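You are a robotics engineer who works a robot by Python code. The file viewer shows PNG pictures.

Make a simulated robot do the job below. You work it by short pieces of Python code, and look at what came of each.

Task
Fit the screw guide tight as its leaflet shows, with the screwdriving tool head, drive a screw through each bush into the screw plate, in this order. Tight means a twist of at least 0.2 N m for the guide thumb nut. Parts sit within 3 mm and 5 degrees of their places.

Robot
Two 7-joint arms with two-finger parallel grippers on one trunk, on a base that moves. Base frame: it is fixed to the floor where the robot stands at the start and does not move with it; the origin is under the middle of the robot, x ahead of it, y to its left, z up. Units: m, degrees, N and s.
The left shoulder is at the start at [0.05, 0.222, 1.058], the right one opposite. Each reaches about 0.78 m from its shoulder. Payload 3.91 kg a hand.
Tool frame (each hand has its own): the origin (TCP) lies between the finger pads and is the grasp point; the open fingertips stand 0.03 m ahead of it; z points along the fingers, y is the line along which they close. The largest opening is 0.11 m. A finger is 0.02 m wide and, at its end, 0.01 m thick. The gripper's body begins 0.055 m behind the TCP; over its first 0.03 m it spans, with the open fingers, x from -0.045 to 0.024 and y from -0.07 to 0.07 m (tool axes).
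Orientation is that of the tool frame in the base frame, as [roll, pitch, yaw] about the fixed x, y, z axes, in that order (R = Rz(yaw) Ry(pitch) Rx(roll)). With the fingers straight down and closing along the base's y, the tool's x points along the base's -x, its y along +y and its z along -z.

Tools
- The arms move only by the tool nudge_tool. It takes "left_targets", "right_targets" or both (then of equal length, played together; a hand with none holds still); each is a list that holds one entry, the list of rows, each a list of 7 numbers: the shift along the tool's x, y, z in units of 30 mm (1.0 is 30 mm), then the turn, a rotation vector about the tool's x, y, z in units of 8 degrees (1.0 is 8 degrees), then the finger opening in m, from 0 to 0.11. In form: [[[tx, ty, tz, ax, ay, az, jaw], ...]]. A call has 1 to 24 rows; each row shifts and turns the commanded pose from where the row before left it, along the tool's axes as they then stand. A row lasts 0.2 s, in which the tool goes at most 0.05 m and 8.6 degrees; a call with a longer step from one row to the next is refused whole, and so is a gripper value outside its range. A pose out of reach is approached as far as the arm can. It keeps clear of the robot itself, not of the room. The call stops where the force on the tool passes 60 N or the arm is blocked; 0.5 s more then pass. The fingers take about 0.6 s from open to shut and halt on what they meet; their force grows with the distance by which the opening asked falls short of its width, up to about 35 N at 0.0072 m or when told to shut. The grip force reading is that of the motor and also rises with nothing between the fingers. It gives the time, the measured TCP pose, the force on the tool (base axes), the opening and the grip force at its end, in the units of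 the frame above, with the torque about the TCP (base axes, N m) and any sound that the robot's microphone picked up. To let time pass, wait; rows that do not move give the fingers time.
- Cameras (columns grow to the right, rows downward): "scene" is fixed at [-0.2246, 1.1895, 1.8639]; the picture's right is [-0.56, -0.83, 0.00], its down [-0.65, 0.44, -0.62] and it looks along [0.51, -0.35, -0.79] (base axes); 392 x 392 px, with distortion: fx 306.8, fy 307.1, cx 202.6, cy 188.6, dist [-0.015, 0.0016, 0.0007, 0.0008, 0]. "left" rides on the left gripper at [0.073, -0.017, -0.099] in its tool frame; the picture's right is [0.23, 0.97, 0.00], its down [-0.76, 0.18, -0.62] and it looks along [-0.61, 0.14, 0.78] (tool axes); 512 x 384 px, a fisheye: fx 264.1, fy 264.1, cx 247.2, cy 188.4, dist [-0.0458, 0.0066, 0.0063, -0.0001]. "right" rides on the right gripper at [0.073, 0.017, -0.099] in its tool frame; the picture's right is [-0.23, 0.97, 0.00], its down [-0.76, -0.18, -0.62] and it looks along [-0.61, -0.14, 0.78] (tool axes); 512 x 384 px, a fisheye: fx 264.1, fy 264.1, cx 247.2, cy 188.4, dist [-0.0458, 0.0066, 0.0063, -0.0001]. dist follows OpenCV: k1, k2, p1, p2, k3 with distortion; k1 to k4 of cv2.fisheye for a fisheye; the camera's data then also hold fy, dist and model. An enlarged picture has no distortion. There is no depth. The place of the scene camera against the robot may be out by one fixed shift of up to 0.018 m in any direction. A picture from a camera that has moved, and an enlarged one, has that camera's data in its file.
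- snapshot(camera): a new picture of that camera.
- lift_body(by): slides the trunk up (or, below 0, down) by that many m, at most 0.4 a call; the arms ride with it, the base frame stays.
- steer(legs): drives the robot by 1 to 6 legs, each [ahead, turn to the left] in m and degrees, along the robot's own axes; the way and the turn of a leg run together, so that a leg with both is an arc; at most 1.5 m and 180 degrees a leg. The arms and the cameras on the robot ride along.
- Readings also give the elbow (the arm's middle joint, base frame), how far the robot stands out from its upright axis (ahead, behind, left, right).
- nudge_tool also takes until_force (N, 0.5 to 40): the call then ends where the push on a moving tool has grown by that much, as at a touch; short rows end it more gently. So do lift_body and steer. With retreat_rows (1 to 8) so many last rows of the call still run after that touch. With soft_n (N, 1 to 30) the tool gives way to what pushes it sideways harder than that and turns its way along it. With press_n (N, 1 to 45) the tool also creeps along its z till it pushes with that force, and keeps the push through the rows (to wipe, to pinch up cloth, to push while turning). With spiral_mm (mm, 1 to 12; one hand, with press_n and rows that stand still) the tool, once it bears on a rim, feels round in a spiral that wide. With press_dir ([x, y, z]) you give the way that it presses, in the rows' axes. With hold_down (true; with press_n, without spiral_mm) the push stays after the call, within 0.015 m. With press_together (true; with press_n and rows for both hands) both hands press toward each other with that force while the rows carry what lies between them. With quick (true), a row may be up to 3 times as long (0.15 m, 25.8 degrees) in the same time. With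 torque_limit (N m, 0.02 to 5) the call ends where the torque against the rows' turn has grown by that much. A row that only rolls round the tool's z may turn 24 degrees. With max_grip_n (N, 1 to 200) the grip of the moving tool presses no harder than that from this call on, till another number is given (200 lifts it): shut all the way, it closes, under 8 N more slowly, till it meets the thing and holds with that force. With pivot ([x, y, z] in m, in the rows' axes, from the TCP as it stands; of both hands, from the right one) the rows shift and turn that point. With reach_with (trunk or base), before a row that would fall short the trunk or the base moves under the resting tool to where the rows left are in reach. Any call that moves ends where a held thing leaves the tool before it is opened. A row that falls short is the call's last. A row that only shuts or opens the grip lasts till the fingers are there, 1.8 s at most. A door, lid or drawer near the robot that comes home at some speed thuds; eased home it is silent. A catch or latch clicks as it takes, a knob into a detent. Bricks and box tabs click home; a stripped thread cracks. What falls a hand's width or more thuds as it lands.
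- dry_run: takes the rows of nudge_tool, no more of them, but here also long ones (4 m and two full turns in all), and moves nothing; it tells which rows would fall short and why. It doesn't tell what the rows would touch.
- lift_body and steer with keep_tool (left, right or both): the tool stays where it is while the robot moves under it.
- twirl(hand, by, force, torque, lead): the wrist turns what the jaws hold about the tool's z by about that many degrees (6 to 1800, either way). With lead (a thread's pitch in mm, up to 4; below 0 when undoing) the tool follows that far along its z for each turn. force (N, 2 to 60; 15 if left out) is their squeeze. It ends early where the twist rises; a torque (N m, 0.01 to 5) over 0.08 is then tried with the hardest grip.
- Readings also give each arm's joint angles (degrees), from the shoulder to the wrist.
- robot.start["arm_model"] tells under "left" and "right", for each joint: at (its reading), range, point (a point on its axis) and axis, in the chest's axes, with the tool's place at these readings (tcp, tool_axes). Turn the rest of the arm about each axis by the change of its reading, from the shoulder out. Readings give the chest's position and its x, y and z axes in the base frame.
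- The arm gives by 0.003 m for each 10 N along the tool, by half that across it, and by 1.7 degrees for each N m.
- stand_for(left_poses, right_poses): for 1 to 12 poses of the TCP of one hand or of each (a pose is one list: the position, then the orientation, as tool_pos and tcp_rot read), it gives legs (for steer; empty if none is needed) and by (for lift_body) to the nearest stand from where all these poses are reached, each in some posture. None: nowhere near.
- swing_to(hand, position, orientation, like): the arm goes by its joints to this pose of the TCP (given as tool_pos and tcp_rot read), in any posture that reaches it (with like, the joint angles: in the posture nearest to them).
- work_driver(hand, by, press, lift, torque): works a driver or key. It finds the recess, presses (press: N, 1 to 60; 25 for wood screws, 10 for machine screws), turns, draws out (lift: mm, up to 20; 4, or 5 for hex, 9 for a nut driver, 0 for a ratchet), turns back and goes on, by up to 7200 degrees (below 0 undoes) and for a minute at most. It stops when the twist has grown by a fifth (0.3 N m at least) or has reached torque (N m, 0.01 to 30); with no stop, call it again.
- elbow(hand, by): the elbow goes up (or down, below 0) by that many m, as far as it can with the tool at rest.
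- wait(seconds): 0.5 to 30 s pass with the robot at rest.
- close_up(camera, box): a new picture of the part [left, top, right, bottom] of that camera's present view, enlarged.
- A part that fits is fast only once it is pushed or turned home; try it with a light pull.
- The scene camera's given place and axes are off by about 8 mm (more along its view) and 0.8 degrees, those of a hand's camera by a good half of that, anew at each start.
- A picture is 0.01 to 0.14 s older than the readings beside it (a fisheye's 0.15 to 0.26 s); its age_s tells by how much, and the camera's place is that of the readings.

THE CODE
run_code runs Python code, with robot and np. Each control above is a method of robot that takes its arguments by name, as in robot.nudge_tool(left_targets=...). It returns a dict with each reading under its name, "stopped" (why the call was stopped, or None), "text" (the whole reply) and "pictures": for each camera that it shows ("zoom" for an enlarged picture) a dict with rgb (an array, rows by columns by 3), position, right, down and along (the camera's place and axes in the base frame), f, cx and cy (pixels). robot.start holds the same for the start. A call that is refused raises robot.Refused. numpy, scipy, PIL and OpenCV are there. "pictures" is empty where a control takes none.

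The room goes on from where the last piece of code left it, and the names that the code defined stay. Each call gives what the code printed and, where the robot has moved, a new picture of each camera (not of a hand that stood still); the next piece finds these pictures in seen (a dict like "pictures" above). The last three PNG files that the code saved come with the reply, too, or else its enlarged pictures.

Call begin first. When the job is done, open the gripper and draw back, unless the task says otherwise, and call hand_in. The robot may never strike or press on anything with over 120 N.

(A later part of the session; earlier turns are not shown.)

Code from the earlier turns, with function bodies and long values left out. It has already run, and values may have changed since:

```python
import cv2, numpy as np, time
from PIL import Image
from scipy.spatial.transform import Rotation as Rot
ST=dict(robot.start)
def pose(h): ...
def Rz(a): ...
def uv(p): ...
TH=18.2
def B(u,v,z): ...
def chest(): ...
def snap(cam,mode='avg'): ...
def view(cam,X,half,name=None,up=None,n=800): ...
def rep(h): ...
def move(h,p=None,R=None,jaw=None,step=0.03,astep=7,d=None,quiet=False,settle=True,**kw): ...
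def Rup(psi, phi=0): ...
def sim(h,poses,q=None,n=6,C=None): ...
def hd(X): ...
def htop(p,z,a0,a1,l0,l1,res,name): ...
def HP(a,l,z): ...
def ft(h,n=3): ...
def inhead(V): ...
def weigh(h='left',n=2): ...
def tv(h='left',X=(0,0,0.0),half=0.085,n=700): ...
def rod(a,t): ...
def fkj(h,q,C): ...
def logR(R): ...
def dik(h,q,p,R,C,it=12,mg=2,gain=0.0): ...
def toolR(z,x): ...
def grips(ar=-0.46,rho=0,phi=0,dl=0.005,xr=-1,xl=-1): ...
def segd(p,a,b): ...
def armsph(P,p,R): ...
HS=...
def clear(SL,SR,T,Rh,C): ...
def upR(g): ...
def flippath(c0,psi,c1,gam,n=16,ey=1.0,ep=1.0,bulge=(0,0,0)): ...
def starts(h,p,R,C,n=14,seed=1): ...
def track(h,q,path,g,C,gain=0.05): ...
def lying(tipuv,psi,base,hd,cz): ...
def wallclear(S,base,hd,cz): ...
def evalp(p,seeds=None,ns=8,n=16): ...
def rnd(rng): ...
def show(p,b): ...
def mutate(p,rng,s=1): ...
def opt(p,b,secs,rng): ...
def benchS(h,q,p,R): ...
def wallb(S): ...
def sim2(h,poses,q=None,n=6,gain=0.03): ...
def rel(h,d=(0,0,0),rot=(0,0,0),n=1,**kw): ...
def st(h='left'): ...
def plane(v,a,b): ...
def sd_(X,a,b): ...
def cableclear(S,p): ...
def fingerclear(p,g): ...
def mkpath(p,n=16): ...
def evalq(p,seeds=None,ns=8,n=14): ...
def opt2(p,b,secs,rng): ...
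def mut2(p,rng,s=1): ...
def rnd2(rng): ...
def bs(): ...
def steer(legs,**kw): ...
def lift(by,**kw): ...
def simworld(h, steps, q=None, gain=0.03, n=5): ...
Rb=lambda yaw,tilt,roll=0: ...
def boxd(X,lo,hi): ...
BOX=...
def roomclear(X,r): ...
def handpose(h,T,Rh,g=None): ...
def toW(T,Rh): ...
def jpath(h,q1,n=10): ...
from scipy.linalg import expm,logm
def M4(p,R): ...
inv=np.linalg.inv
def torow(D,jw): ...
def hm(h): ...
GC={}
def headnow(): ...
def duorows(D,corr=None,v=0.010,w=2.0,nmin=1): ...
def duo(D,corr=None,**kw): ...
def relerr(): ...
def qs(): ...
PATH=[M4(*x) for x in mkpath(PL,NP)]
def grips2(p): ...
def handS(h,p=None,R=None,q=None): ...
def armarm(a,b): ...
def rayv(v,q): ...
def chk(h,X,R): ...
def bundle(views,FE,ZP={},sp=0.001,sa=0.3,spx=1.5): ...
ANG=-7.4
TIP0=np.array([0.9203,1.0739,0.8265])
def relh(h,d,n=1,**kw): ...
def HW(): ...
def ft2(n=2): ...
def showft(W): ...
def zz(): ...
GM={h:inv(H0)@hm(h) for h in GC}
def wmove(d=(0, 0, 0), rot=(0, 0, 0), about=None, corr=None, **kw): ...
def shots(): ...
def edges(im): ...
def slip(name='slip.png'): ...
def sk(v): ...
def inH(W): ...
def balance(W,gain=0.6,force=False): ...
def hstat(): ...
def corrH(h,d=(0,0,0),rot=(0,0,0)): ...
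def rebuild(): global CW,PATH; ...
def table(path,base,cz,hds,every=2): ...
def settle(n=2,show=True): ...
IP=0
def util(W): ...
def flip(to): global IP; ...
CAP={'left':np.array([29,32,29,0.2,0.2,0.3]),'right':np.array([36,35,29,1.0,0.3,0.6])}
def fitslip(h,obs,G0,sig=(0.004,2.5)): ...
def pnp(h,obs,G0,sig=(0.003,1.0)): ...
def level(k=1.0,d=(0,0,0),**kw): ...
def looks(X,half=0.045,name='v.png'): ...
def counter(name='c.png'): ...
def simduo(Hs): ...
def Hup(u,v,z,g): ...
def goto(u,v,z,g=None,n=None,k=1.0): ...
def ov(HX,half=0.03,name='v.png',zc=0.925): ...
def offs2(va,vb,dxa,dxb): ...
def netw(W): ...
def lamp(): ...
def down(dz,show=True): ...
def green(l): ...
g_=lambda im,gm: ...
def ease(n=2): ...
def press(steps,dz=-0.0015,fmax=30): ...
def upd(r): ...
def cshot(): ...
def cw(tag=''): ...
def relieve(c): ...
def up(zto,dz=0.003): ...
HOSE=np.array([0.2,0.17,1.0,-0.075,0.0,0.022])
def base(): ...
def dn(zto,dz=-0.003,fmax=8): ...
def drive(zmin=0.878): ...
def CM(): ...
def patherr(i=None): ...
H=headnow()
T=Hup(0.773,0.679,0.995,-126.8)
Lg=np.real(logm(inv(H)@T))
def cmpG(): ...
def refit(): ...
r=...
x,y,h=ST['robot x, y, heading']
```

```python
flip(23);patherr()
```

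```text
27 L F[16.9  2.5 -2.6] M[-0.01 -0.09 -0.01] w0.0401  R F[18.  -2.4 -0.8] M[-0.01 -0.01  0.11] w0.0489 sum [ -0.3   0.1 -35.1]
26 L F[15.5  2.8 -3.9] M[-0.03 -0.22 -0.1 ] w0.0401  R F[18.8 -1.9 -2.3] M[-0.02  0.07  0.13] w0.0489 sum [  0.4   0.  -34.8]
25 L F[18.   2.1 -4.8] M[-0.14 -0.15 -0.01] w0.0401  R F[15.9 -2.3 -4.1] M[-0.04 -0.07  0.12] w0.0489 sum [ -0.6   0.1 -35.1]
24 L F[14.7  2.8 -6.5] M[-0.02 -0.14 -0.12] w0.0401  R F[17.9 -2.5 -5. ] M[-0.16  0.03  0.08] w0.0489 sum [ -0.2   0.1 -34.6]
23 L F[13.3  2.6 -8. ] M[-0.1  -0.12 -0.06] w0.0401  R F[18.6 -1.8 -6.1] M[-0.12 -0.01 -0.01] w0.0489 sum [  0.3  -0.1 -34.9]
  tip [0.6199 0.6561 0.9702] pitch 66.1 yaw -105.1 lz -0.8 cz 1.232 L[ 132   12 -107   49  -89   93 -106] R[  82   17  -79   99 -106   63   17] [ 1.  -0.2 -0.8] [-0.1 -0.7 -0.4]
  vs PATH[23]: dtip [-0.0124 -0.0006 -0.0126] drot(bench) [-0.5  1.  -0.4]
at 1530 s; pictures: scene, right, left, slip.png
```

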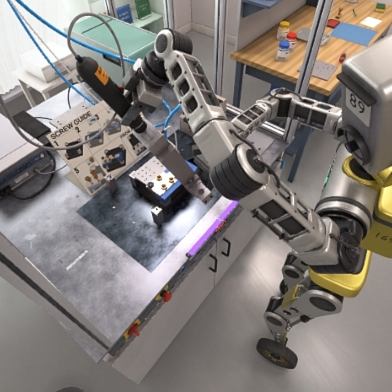

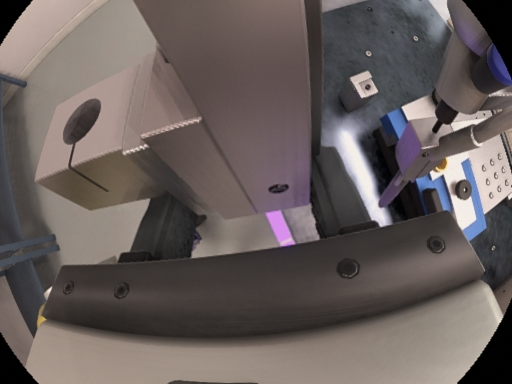

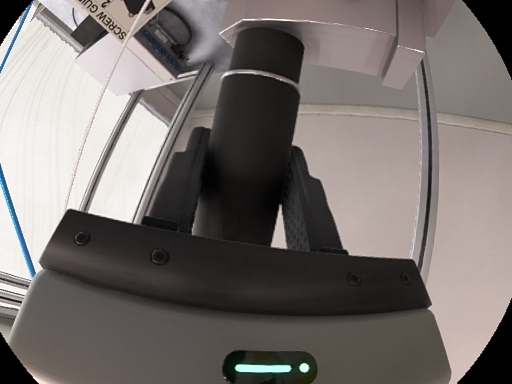

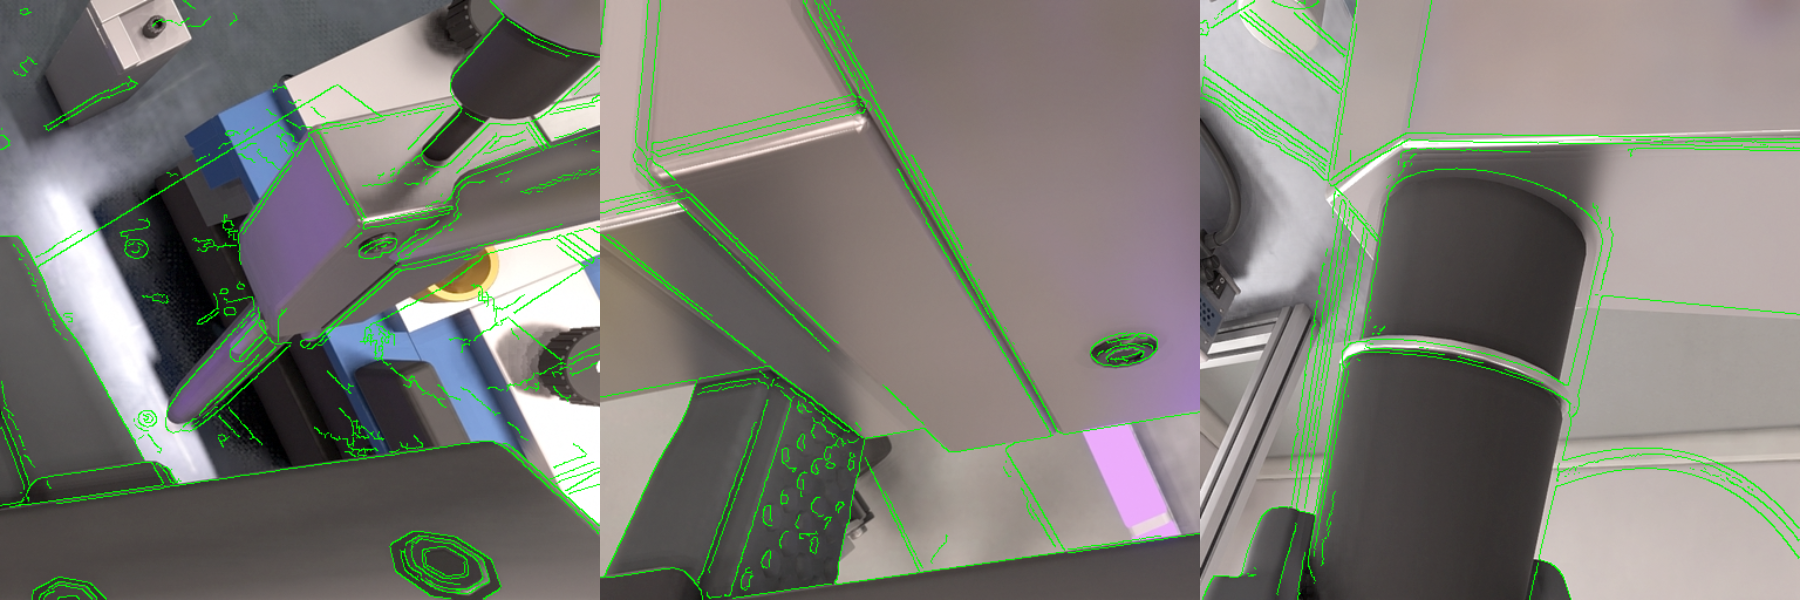

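```python
CAP['right'][0]=32
flip(18);patherr()
if IP==18:
    r=steer([[0,12]],until_force=10);showft(ft2(1));hstat()
```

```text
22 L F[12.2  2.7 -8.9] M[-0.06 -0.2  -0.09] w0.0401  R F[19.  -2.2 -8. ] M[-0.2   0.05 -0.05] w0.0489 sum [  0.    0.2 -35.5]
21 L F[ 12.7   1.8 -10.1] M[-0.02 -0.1  -0.05] w0.0401  R F[16.7 -2.  -8.5] M[-0.36  0.04 -0.09] w0.0489 sum [ -0.6   0.3 -34.8]
20 L F[ 12.6   1.3 -11.1] M[-0.12 -0.18 -0.09] w0.0401  R F[15.  -1.1 -9.9] M[-0.27 -0.05 -0.17] w0.0489 sum [ -0.4   0.6 -34.6]
19 L F[ 10.3   2.  -13.3] M[-0.01 -0.09 -0.16] w0.0401  R F[16.9 -1.3 -9.4] M[-0.35  0.16 -0.05] w0.0489 sum [ -0.1  -0.3 -35.3]
18 L F[  9.3   3.  -13.1] M[-0.15 -0.14 -0.  ] w0.0401  R F[ 15.7  -2.7 -11.2] M[-0.29 -0.02  0.22] w0.0489 sum [ -0.4  -0.  -34.8]
  tip [0.6051 0.5081 0.9804] pitch 45.7 yaw -96.4 lz -1.2 cz 1.232 L[ 127   24 -102   64  -80   92  -85] R[ 88  30 -82 107 -89  80   4] [ 1.1 -0.7  0.4] [ 0.1 -1.6 -0.4]
  vs PATH[18]: dtip [-0.0128 -0.0001 -0.0109] drot(bench) [-0.3  1.2 -0. ]
base [0.1057 0.5485] hd 21.6 chest z 1.2327 elL [0.244 0.955 1.395] elR [0.529 0.339 1.227] L [0.575 0.923 1.316] R [0.499 0.68  1.081]
L F[ 10.6   2.4 -13.3] M[-0.27 -0.13 -0.11] w0.0401  R F[ 14.4  -1.6 -11.5] M[-0.17 -0.12  0.08] w0.0489 sum [ -0.3   0.3 -35.2]
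  tip [0.6013 0.6105 0.9781] pitch 45.8 yaw -84.4 lz -1.8 cz 1.233 L[ 126   24 -102   64  -80   92  -85] R[ 88  30 -82 107 -89  80   3] [0.3 0.6 0.6] [ 0.4 -1.7 -0.5]
at 1543 s; pictures: scene, right, left, slip.png
```

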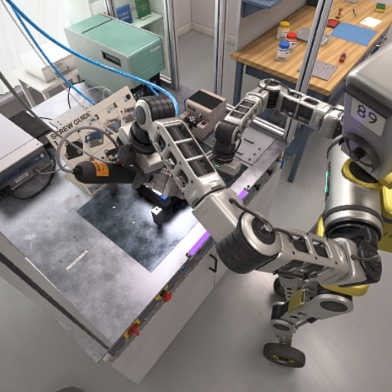

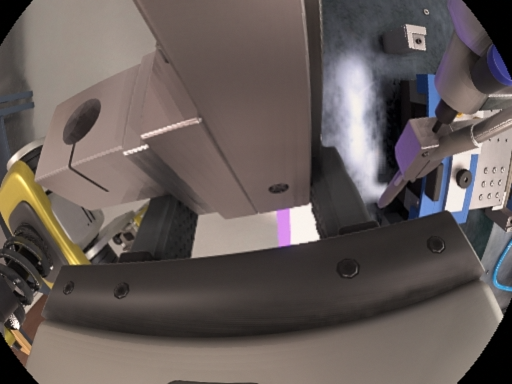

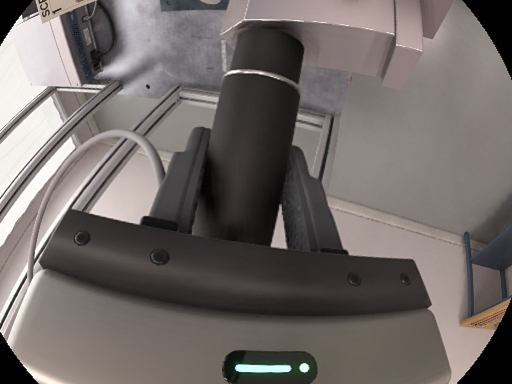

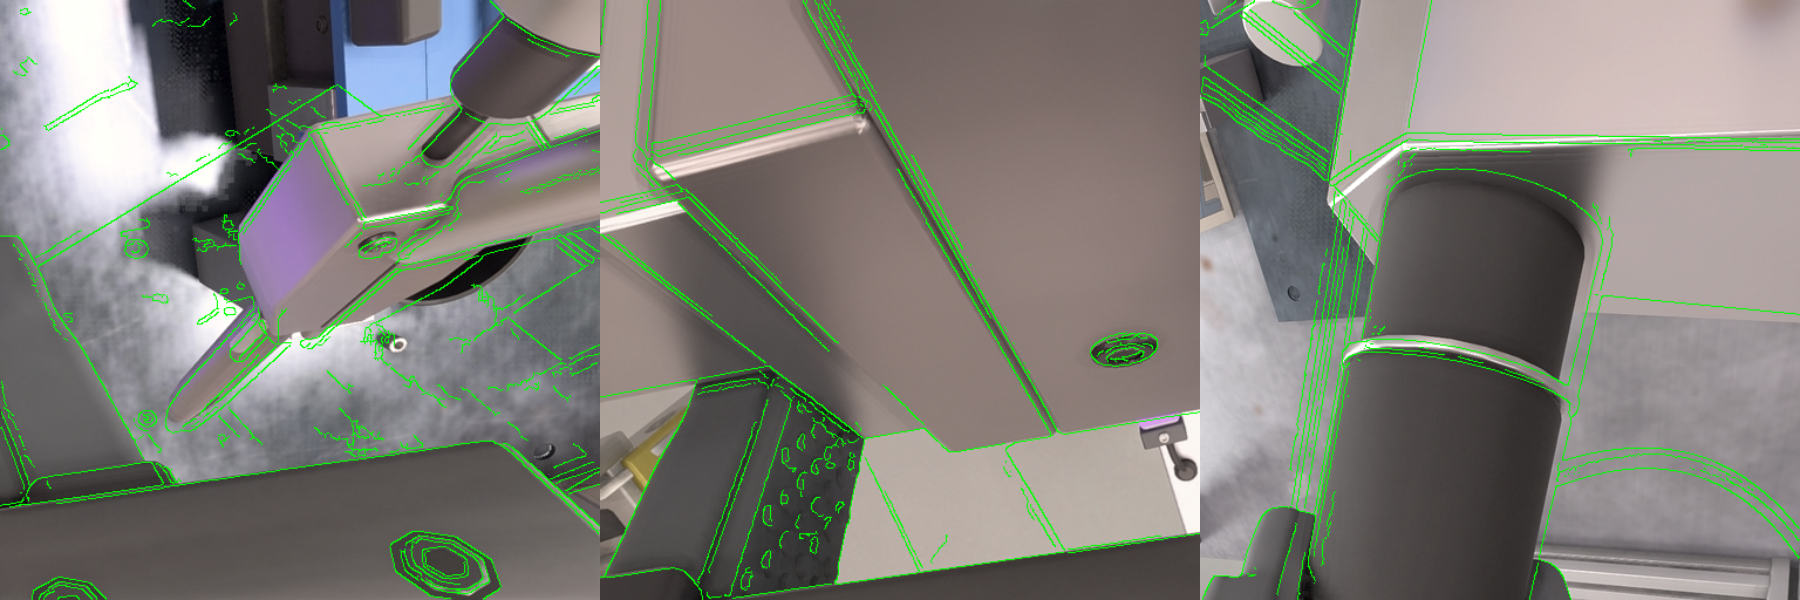

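```python
CAP['right'][0]=29
W=settle(2)
flip(10);patherr()
if IP==10:
    r=steer([[0,20]],until_force=10);showft(ft2(1));hstat()
```

```text
L F[ 13.6   1.3 -13.4] M[ 0.12 -0.21 -0.13] w0.0401  R F[ 11.8  -0.4 -11. ] M[-0.49 -0.14 -0.08] w0.0489 sum [ -0.1  -0.2 -35.2]
17 L F[ 13.3   0.3 -13.6] M[-0.01 -0.26  0.01] w0.0401  R F[ 10.2   0.6 -12.1] M[-0.47 -0.   -0.29] w0.0489 sum [  0.1  -0.1 -34.8]
16 L F[ 10.6   0.4 -15.1] M[ 0.02 -0.17  0.01] w0.0401  R F[ 11.4   0.2 -12.4] M[-0.39  0.09 -0.16] w0.0489 sum [ -0.1   0.1 -35.2]
15 L F[  7.1   1.8 -16.3] M[-0.15 -0.1  -0.17] w0.0401  R F[ 12.5  -0.9 -12.6] M[-0.26  0.22  0.01] w0.0489 sum [  0.1   0.6 -34.9]
14 L F[  6.6   0.9 -16.7] M[ 0.05 -0.09 -0.15] w0.0401  R F[ 12.   -0.4 -13.3] M[-0.51  0.16 -0.13] w0.0489 sum [ -0.2  -0.1 -35.3]
13 L F[  6.8   1.7 -16.3] M[-0.16 -0.08 -0.1 ] w0.0401  R F[  9.3  -0.8 -14.3] M[-0.44 -0.18  0.01] w0.0489 sum [  0.2   0.2 -34.6]
12 L F[  7.8   1.3 -16.9] M[-0.03 -0.27  0.09] w0.0401  R F[  7.2  -0.8 -15. ] M[-0.6  -0.02  0.01] w0.0489 sum [ -0.2  -0.2 -35.2]
11 L F[  9.2   0.2 -17.2] M[ 0.11 -0.21 -0.06] w0.0401  R F[  3.7  -0.1 -14.9] M[-0.68  0.12  0.11] w0.0489 sum [ -0.5  -0.1 -34.5]
10 L F[  7.    0.6 -17.7] M[-0.14 -0.14 -0.07] w0.0401  R F[  4.5  -0.1 -15.9] M[-0.52 -0.07  0.11] w0.0489 sum [ -0.2  -0.2 -35.5]
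  tip [0.7123 0.4533 1.0123] pitch 18.8 yaw -70.4 lz -1.3 cz 1.233 L[ 112   38 -101   92  -79   67  -49] R[ 92  42 -89 103 -90 101 -27] [0.8 1.2 0.7] [-0.1 -3.1 -1.2]
  vs PATH[10]: dtip [-0.0122 -0.001  -0.0105] drot(bench) [-0.6  1.2  0. ]
base [0.107  0.5465] hd 41.2 chest z 1.2316 elL [0.056 1.027 1.322] elR [0.593 0.429 1.242] L [0.433 0.996 1.168] R [0.559 0.689 1.065]
L F[  7.1   0.3 -17.3] M[-0.09 -0.22 -0.11] w0.0401  R F[  4.6  -0.1 -16. ] M[-0.52 -0.12  0.02] w0.0489 sum [ -0.2  -0.8 -35.3]
  tip [0.7078 0.6603 1.0115] pitch 18.7 yaw -51.0 lz -1.4 cz 1.232 L[ 112   38 -101   92  -79   66  -50] R[ 92  42 -89 104 -91 101 -27] [ 0.   2.4 -0.3] [-0.2 -3.5 -1.3]
at 1566 s; pictures: scene, right, left, slip.png
```

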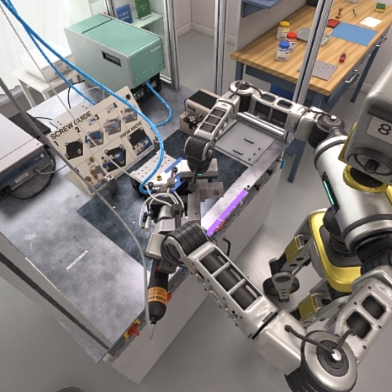

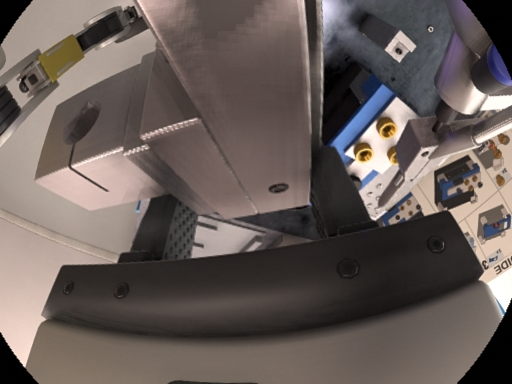

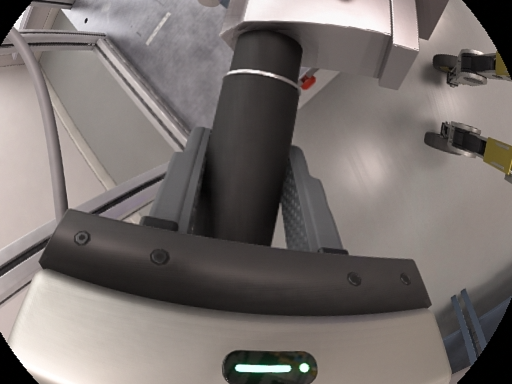

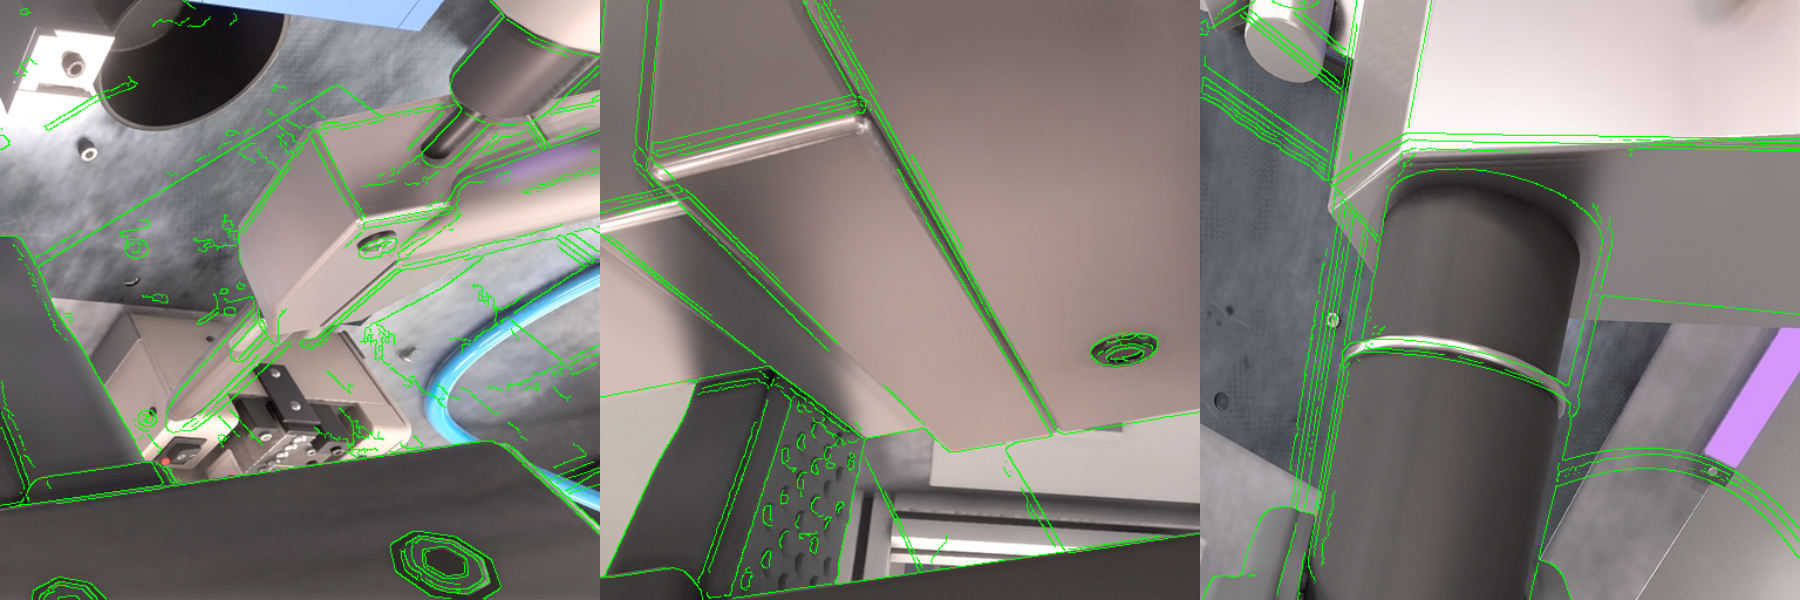

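```python
snap('right','tool');p=seen['right'];print(uv(np.array(p['position'])))
a=view('right',B(0.75,0.677,0.91),0.06,None,n=800)['rgb']
snap('scene');b=view('scene',B(0.75,0.7,1.0),0.3,None,n=800)['rgb']
Image.fromarray(np.hstack([a,b])).save('v.png')
```

```text
[0.5206 0.7713 1.1505]
at 1566 s; pictures: v.png
```

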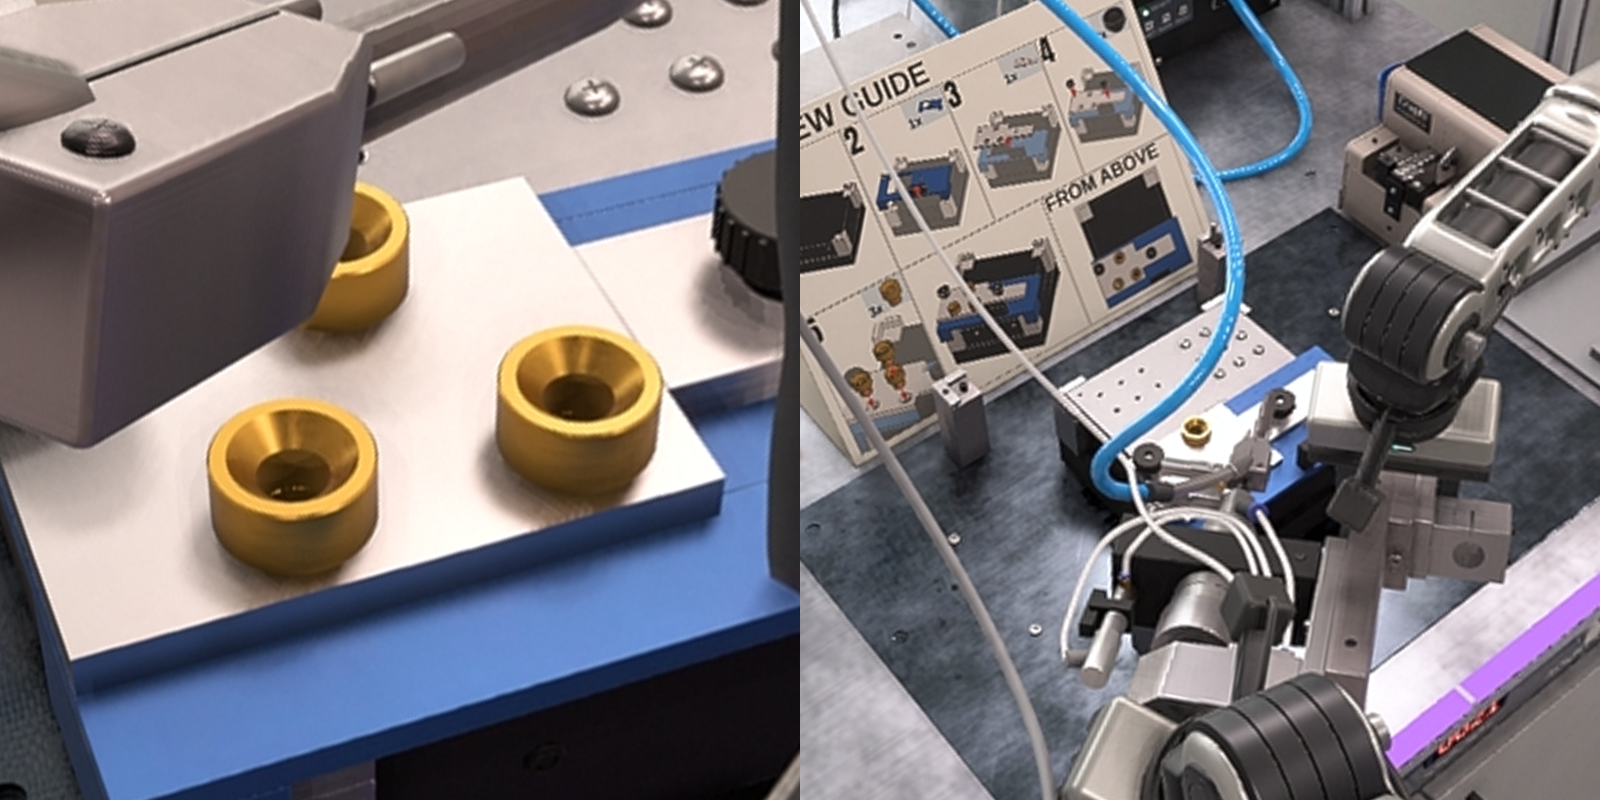

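```python
flip(4);patherr()
if IP==4:
    r=steer([[0,20.6]],until_force=10);showft(ft2(1));hstat()
```

```text
9 L F[  2.4   1.5 -17.7] M[-0.14 -0.05 -0.08] w0.0401  R F[  7.   -1.1 -15.6] M[-0.49  0.03  0.13] w0.0489 sum [ -0.6  -0.1 -34.7]
8 L F[  3.5   0.7 -18.2] M[ 0.21 -0.04 -0.03] w0.0401  R F[  5.1  -0.2 -15.7] M[-0.77  0.14 -0.05] w0.0489 sum [ -0.1  -0.5 -35. ]
7 L F[ -0.2   1.3 -18.3] M[-0.03 -0.14 -0.02] w0.0401  R F[  7.   -0.8 -16.2] M[-0.55  0.03 -0.11] w0.0489 sum [ -0.2  -0.1 -35.2]
6 L F[  1.    0.9 -19. ] M[ 0.12 -0.17 -0.06] w0.0401  R F[  3.7  -0.4 -16.2] M[-0.72  0.18  0.03] w0.0489 sum [ -0.8   0.5 -35.4]
5 L F[  3.2  -0.8 -17.7] M[-0.13 -0.16 -0.17] w0.0401  R F[  1.1   1.2 -17.4] M[-0.56 -0.17 -0.14] w0.0489 sum [ -0.   -0.4 -35.4]
4 L F[  3.1  -0.9 -18.7] M[-0.02 -0.14 -0.13] w0.0401  R F[ -0.4   1.4 -16.7] M[-0.58  0.12 -0.19] w0.0489 sum [ -0.4   0.1 -35.5]
  tip [0.8469 0.6464 1.0109] pitch 4.9 yaw -38.9 lz -1.1 cz 1.230 L[ 100   32 -106   98 -101   44  -15] R[  92   45  -97   90 -107   99  -57] [-0.2  1.4 -0.2] [-0.1 -3.9 -1.7]
  vs PATH[4]: dtip [-0.0125 -0.0042 -0.0109] drot(bench) [-0.8  0.8 -0.3]
base [0.1042 0.5456] hd 62.1 chest z 1.2292 elL [-0.067  0.994  1.266] elR [0.604 0.595 1.238] L [0.327 1.042 1.06 ] R [0.616 0.849 1.035]
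L F[  2.9  -0.4 -18.8] M[-0.12 -0.18 -0.15] w0.0401  R F[  0.4   1.4 -16. ] M[-0.43  0.15 -0.12] w0.0488 sum [  0.4   0.1 -35. ]
  tip [0.7638 0.9025 1.0087] pitch 4.9 yaw -18.2 lz -1.3 cz 1.229 L[  99   32 -106   98 -101   44  -15] R[  92   45  -97   90 -107  100  -56] [0.9 0.7 1.1] [-0.  -3.7 -1.5]
at 1584 s; pictures: scene, right, left, slip.png
```

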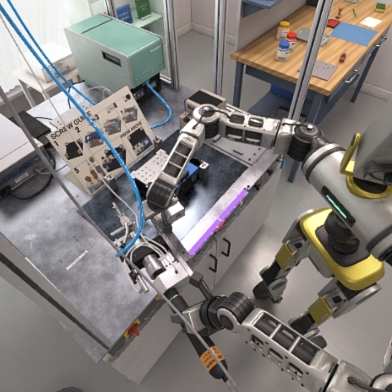

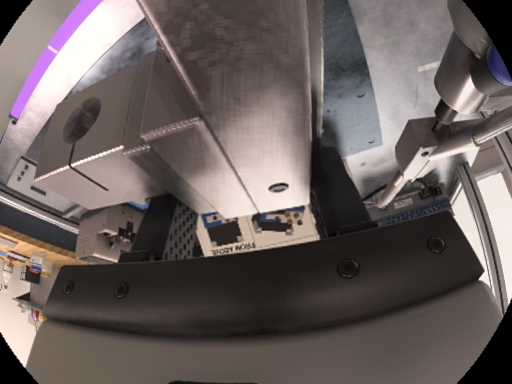

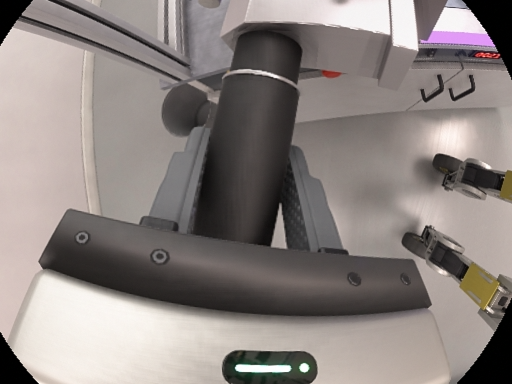

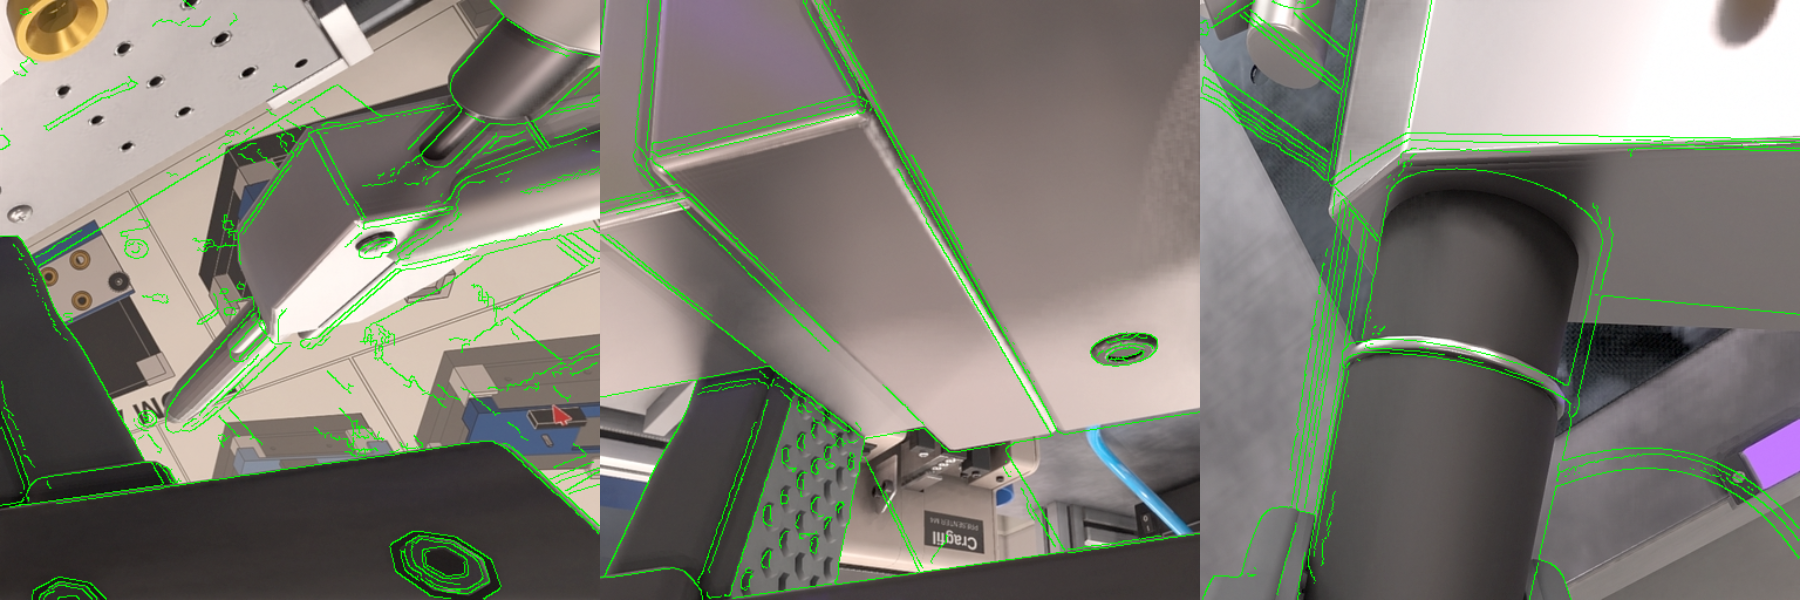

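```python
flip(0);patherr();bs()
H=headnow();print(TIP0,ANG)
def clearnow(d=(0,0,0)):
    C=chest();H=headnow();X=[HS[:,:3]@H[:3,:3].T+H[:3,3]];r=[HS[:,3]];out={}
    c=roomclear(X[0]@Rz(TH)+d,r[0]);out['head']={k:round(float(v),3) for k,v in c.items() if v<0.08}
    for h in('left','right'):
        M_=hm(h);q,e,P=dik(h,np.array(ST[h+'_joint angles'],float),M_[:3,3],M_[:3,:3],C,it=5,gain=0.0);S=armsph(P,M_[:3,3],M_[:3,:3]);c=roomclear(S[0]@Rz(TH)+d,S[1]);out[h]={k:round(float(v),3) for k,v in c.items() if v<0.08}
    return out
hd_=np.radians(62.1)
for s in (0,0.06,0.12): print(s,clearnow((s*np.cos(hd_),s*np.sin(hd_),0)))
print(BOX)
```

```text
3 L F[ -0.4   0.8 -18.4] M[-0.06 -0.06  0.01] w0.0401  R F[  2.1  -0.2 -16.3] M[-0.57  0.11  0.05] w0.0488 sum [ -0.4  -0.3 -34.8]
2 L F[ -2.2   1.7 -18.4] M[-0.01 -0.1   0.05] w0.0401  R F[  2.7  -1.5 -16.6] M[-0.61  0.04  0.2 ] w0.0488 sum [ -0.9  -0.4 -35. ]
1 L F[ -1.    0.8 -18. ] M[ 0.05 -0.13  0.01] w0.0401  R F[  1.6   0.6 -17.1] M[-0.77 -0.17 -0.06] w0.0488 sum [  0.3   0.4 -35.2]
0 L F[  2.6  -0.3 -18.6] M[-0.   -0.13 -0.09] w0.0401  R F[ -2.5   1.1 -16.7] M[-0.64  0.05  0.07] w0.0488 sum [ -0.4  -0.1 -35.3]
  tip [0.8539 0.9577 0.9819] pitch 0.8 yaw -7.4 lz -1.5 cz 1.230 L[  89   18 -105   90 -125   44   14] R[  89   42 -100   68 -115   85  -81] [0.5 2.6 2.4] [ 0.1 -4.2 -2. ]
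  vs PATH[0]: dtip [-0.0122 -0.0106 -0.0145] drot(bench) [-1.4  0.9 -0.4]
base [0.1042 0.5456] hd 62.1 chest z 1.2298 elL [0.007 0.987 1.218] elR [0.598 0.608 1.219] L [0.397 1.012 0.997] R [0.717 0.876 0.998]
[0.9203 1.0739 0.8265] -7.4
0 {'head': {'fix': 0.031}, 'left': {}, 'right': {}}
0.06 {'head': {'lwall': 0.077, 'fix': 0.063}, 'left': {}, 'right': {}}
0.12 {'head': {'lwall': 0.024}, 'left': {}, 'right': {}}
{'lwall': ((0.505, 1.195, 0), (2, 1.3, 2)), 'rwall': ((0.505, -0.1, 0), (2, 0.061, 2)), 'leaf': ((0.96, 0.48, 0), (1.15, 0.91, 1.02)), 'fix': ((0.64, 0.45, 0), (0.96, 0.81, 0.93)), 'pres': ((0.79, 0.13, 0), (1.0, 0.35, 0.97)), 'bench': ((0.46, 0, 0), (2, 1.25, 0.8)), 'roof': ((0.5, 0, 1.78), (2, 1.25, 2))}
at 1594 s; pictures: scene, right, left, slip.png
```

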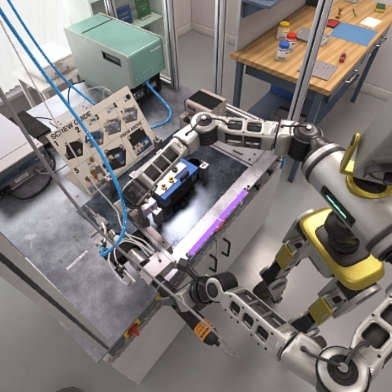

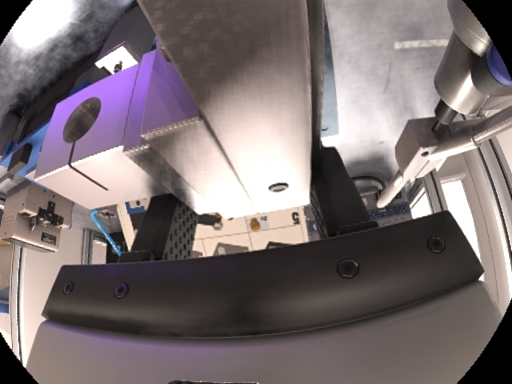

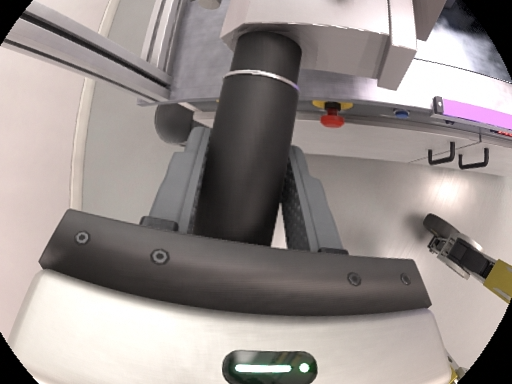

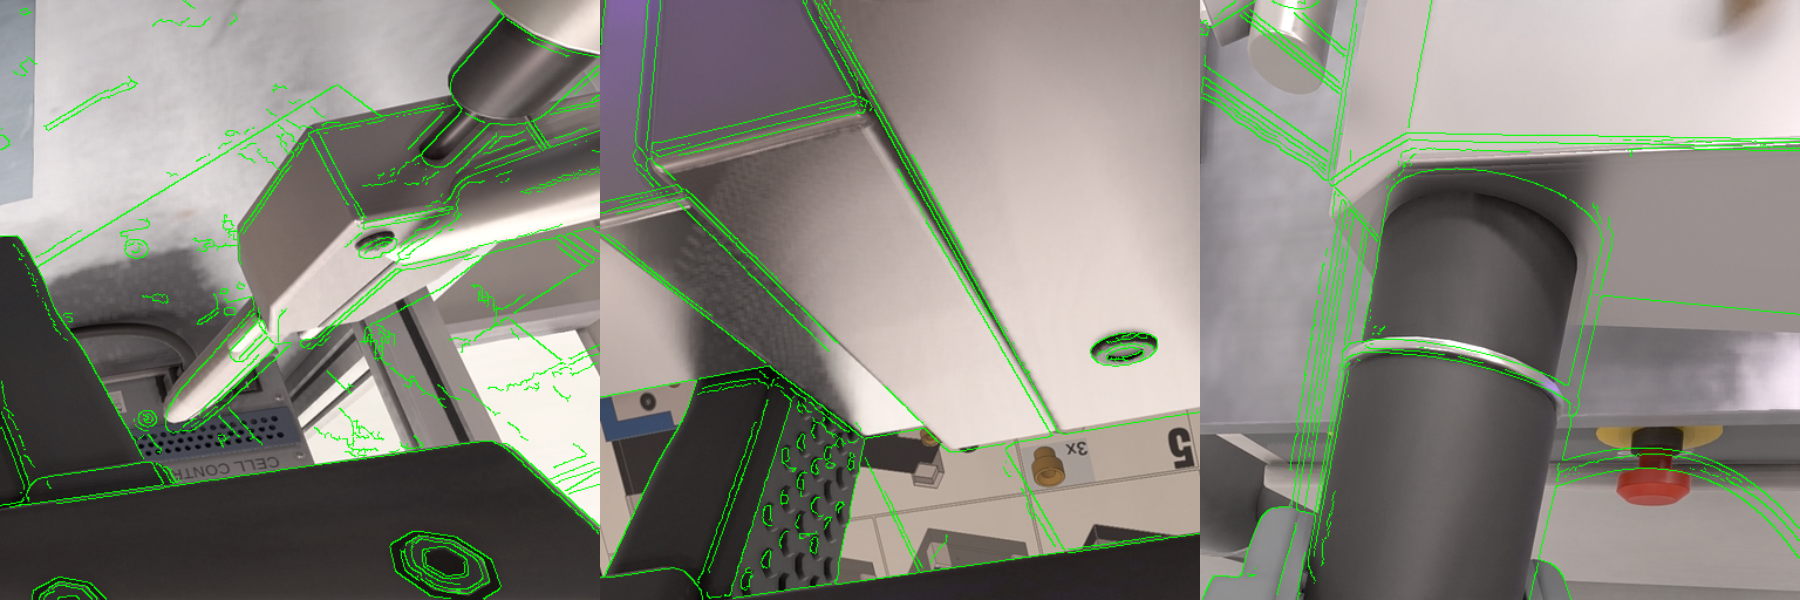

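```python
r=steer([[0.12,0]],until_force=10);showft(ft2(1));hstat()
print(clearnow())
H=headnow();T=HW();print(uv(T[:3,3]-H[:3,3]),uv(np.degrees(Rot.from_matrix(T[:3,:3]@H[:3,:3].T).as_rotvec())))
snap('scene');Image.fromarray(view('scene',B(0.7,1.05,0.9),0.35,None,n=1000)['rgb']).save('v.png')
```

```text
base [0.1657 0.6568] hd 61.8 chest z 1.2296 elL [0.063 1.095 1.219] elR [0.654 0.716 1.22 ] L [0.453 1.118 0.997] R [0.773 0.984 0.999]
L F[  2.    0.4 -18.4] M[ 0.01 -0.13 -0.14] w0.0401  R F[ -1.8   1.3 -16.1] M[-0.65  0.01  0.06] w0.0488 sum [ -0.    0.8 -34.5]
  tip [0.9105 1.0658 0.9826] pitch 0.5 yaw -7.2 lz -1.6 cz 1.230 L[  89   18 -105   90 -125   44   14] R[  89   42 -100   69 -115   85  -81] [0.3 0.6 1.1] [ 0.  -4.  -1.9]
{'head': {'lwall': 0.023}, 'left': {}, 'right': {}}
[ 0.0098  0.0081 -0.1561] [ 1.5062 -0.6586 -0.2324]
at 1598 s; pictures: scene, right, left, v.png
```

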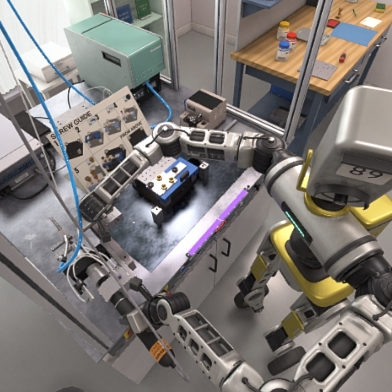

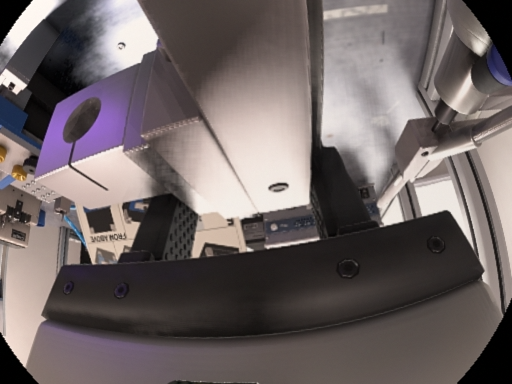

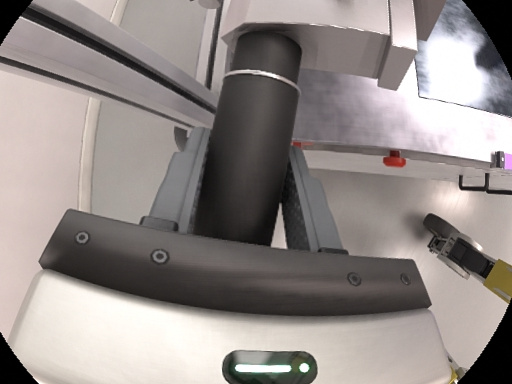

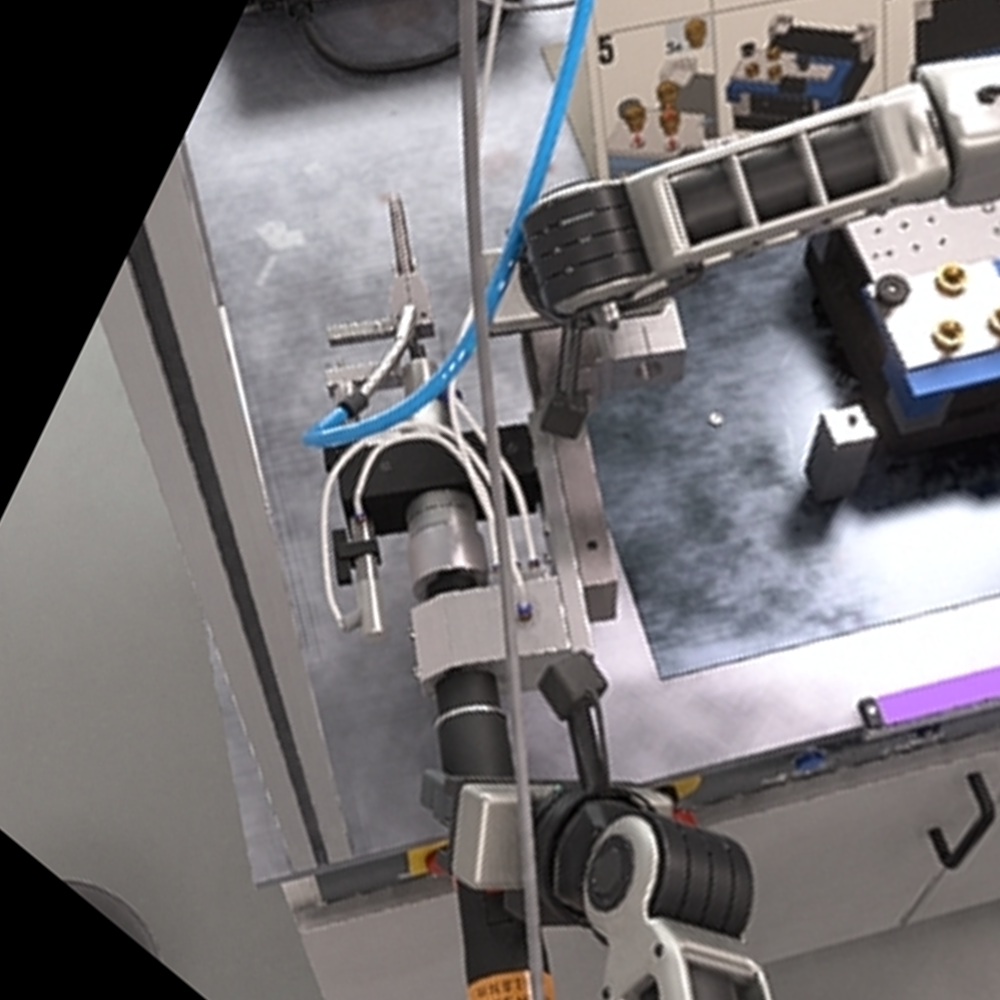

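```python
r=wmove((0.010,0.004,0),(1.5,-0.3,-0.2),about=(-0.12,-0.05,0),v=0.004,w=0.5);W=settle(2);hstat()
r=lift(-0.06,until_force=8);showft(ft2(1));hstat()
if not r['stopped']:
    r=lift(-0.06,until_force=8);showft(ft2(1));hstat()
bs();print(clearnow())
snap('scene');Image.fromarray(view('scene',B(0.62,1.08,0.83),0.25,None,n=1000)['rgb']).save('v.png')
```

```text
L F[  0.1  -0.1 -17.9] M[-0.03 -0.06 -0.02] w0.0401  R F[  0.3   0.3 -16.6] M[-0.62 -0.03 -0.06] w0.0488 sum [  0.1   0.1 -34.5]
  tip [0.9219 1.0677 0.9828] pitch 0.5 yaw -7.7 lz -0.2 cz 1.230 L[  88   16 -105   87 -125   44   13] R[  88   41 -100   66 -115   83  -82] [-0.2  1.4  1.2] [ 0.1 -4.3 -2. ]
L F[ -0.3  -1.3 -18.1] M[ 0.07 -0.06 -0.1 ] w0.0401  R F[  0.2   1.1 -16.8] M[-0.66 -0.13 -0.28] w0.0490 sum [ -0.4  -0.2 -34.9]
  tip [0.9217 1.0674 0.9244] pitch 0.4 yaw -7.6 lz -0.2 cz 1.173 L[  88   16 -105   87 -126   43   13] R[  88   42 -100   66 -115   83  -82] [0.8 0.7 0.6] [ 0.1 -4.3 -2. ]
L F[ -0.2  -0.7 -17.5] M[-0.03 -0.07 -0.05] w0.0401  R F[  1.2   0.2 -16.6] M[-0.66 -0.04 -0.26] w0.0490 sum [  0.6  -0.6 -34.2]
  tip [0.9217 1.0674 0.8633] pitch 0.6 yaw -7.7 lz -0.1 cz 1.111 L[  88   16 -105   87 -126   43   13] R[  88   42 -101   66 -114   82  -82] [-0.8  1.1  1. ] [ 0.1 -4.3 -1.9]
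base [0.1657 0.6568] hd 61.8 chest z 1.1115 elL [0.072 1.092 1.098] elR [0.656 0.714 1.103] L [0.464 1.124 0.877] R [0.784 0.986 0.877]
{'head': {'lwall': 0.019, 'bench': 0.022}, 'left': {'lwall': 0.069}, 'right': {}}
at 1612 s; pictures: scene, right, left, v.png
```

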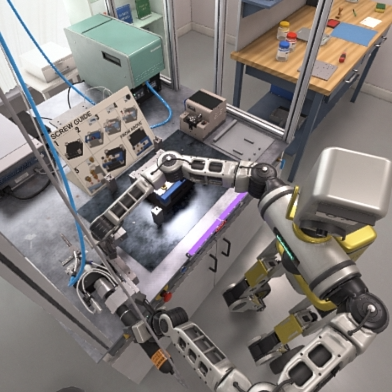

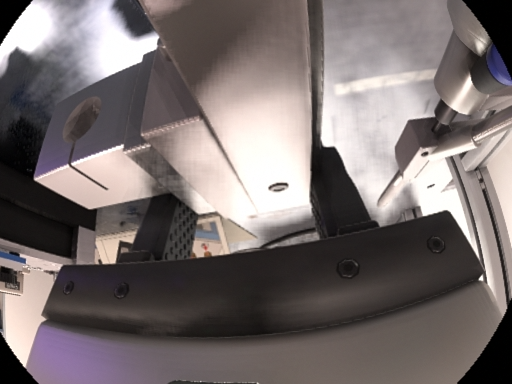

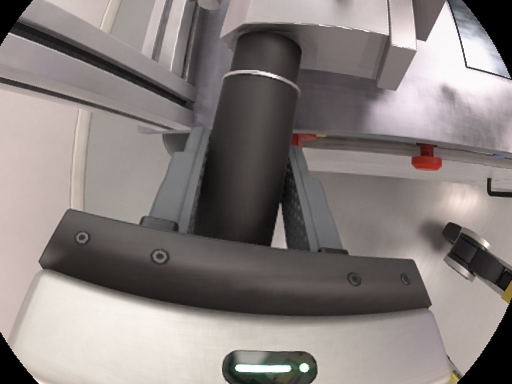

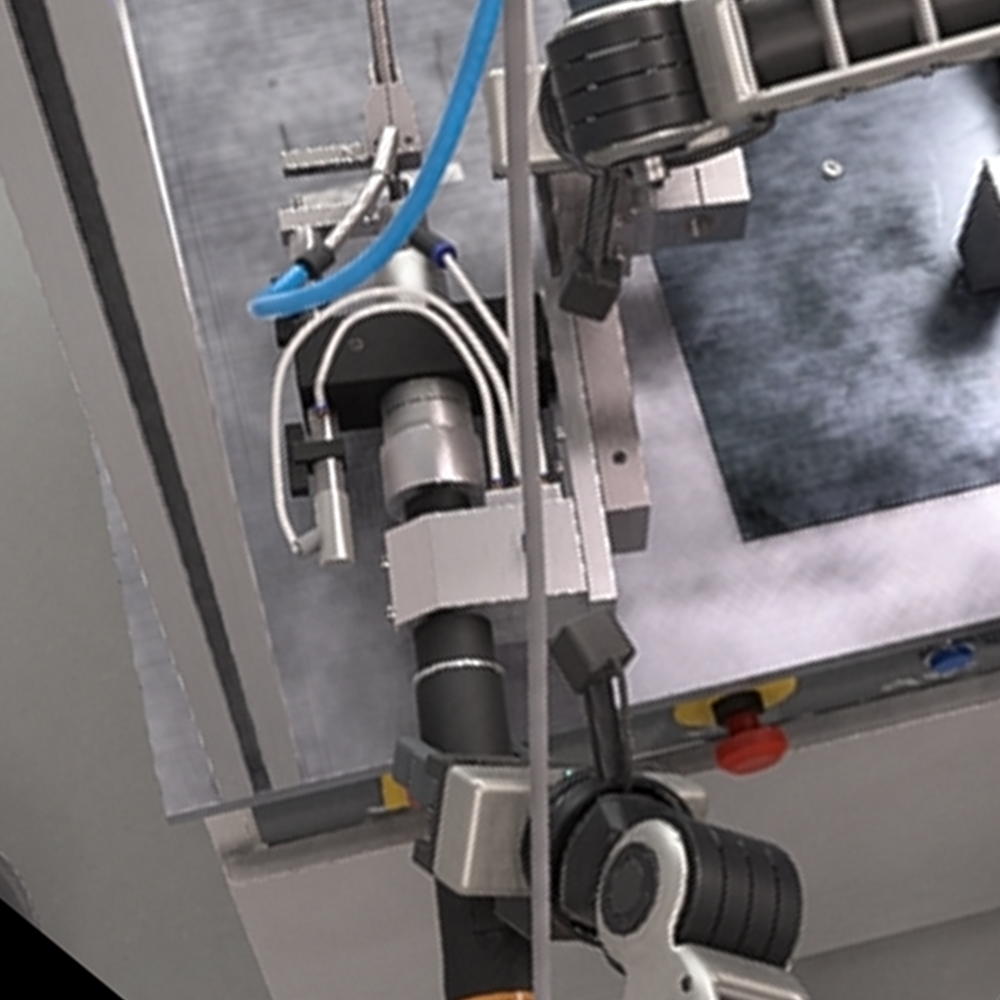

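```python
def wline(tag=''):
    W=ft2(1);H=headnow();print(tag,'tipz %.4f Lz %.4f Rz %.4f'%(H[2,3],pose('left')[0][2],pose('right')[0][2]),end=' ');showft(W);return W
lift(-0.02,until_force=6);W=wline()
for i in range(8):
    lift(-0.003);W=wline()
    if (W['left'][2]+W['right'][2])>-30: break
hstat()
```

```text
tipz 0.8450 Lz 0.8556 Rz 0.8578 L F[  0.1  -0.7 -17.3] M[ 0.02 -0.07 -0.1 ] w0.0401  R F[  0.8   1.  -16.6] M[-0.66 -0.1  -0.28] w0.0491 sum [  0.8   0.1 -33.8]
 tipz 0.8398 Lz 0.8553 Rz 0.8540 L F[ -0.   -0.9 -17.5] M[-0.   -0.03 -0.09] w0.0401  R F[  1.2   0.9 -16. ] M[-0.56  0.14 -0.33] w0.0491 sum [  0.7  -0.2 -33.5]
 tipz 0.8365 Lz 0.8516 Rz 0.8506 L F[ -1.1  -1.3 -16.6] M[ 0.02 -0.01 -0.1 ] w0.0401  R F[  1.9   0.8 -15.4] M[-0.55  0.15 -0.36] w0.0491 sum [  0.3  -0.6 -32. ]
 tipz 0.8352 Lz 0.8487 Rz 0.8490 L F[ -1.1  -1.2 -15.6] M[-0.05 -0.03 -0.08] w0.0401  R F[  2.8   0.8 -15.8] M[-0.57  0.15 -0.35] w0.0491 sum [  1.3  -0.7 -31.3]
 tipz 0.8316 Lz 0.8462 Rz 0.8458 L F[ -0.1  -0.7 -14.8] M[-0.01 -0.01 -0.08] w0.0401  R F[  2.9   0.4 -15.4] M[-0.56  0.22 -0.27] w0.0491 sum [  2.3  -0.7 -30.2]
 tipz 0.8276 Lz 0.8448 Rz 0.8422 L F[ -0.4  -1.4 -13.6] M[ 0.01  0.03 -0.12] w0.0401  R F[  3.    0.1 -15.1] M[-0.57  0.19 -0.33] w0.0491 sum [  1.9  -1.6 -28.7]
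  tip [0.921  1.0675 0.8276] pitch 1.0 yaw -7.6 lz -0.1 cz 1.077 L[  88   16 -105   87 -125   44   12] R[  88   42 -100   66 -115   83  -82] [0.7 1.9 1.9] [ 0.1 -4.6 -2.2]
at 1622 s; pictures: scene, right, left
```

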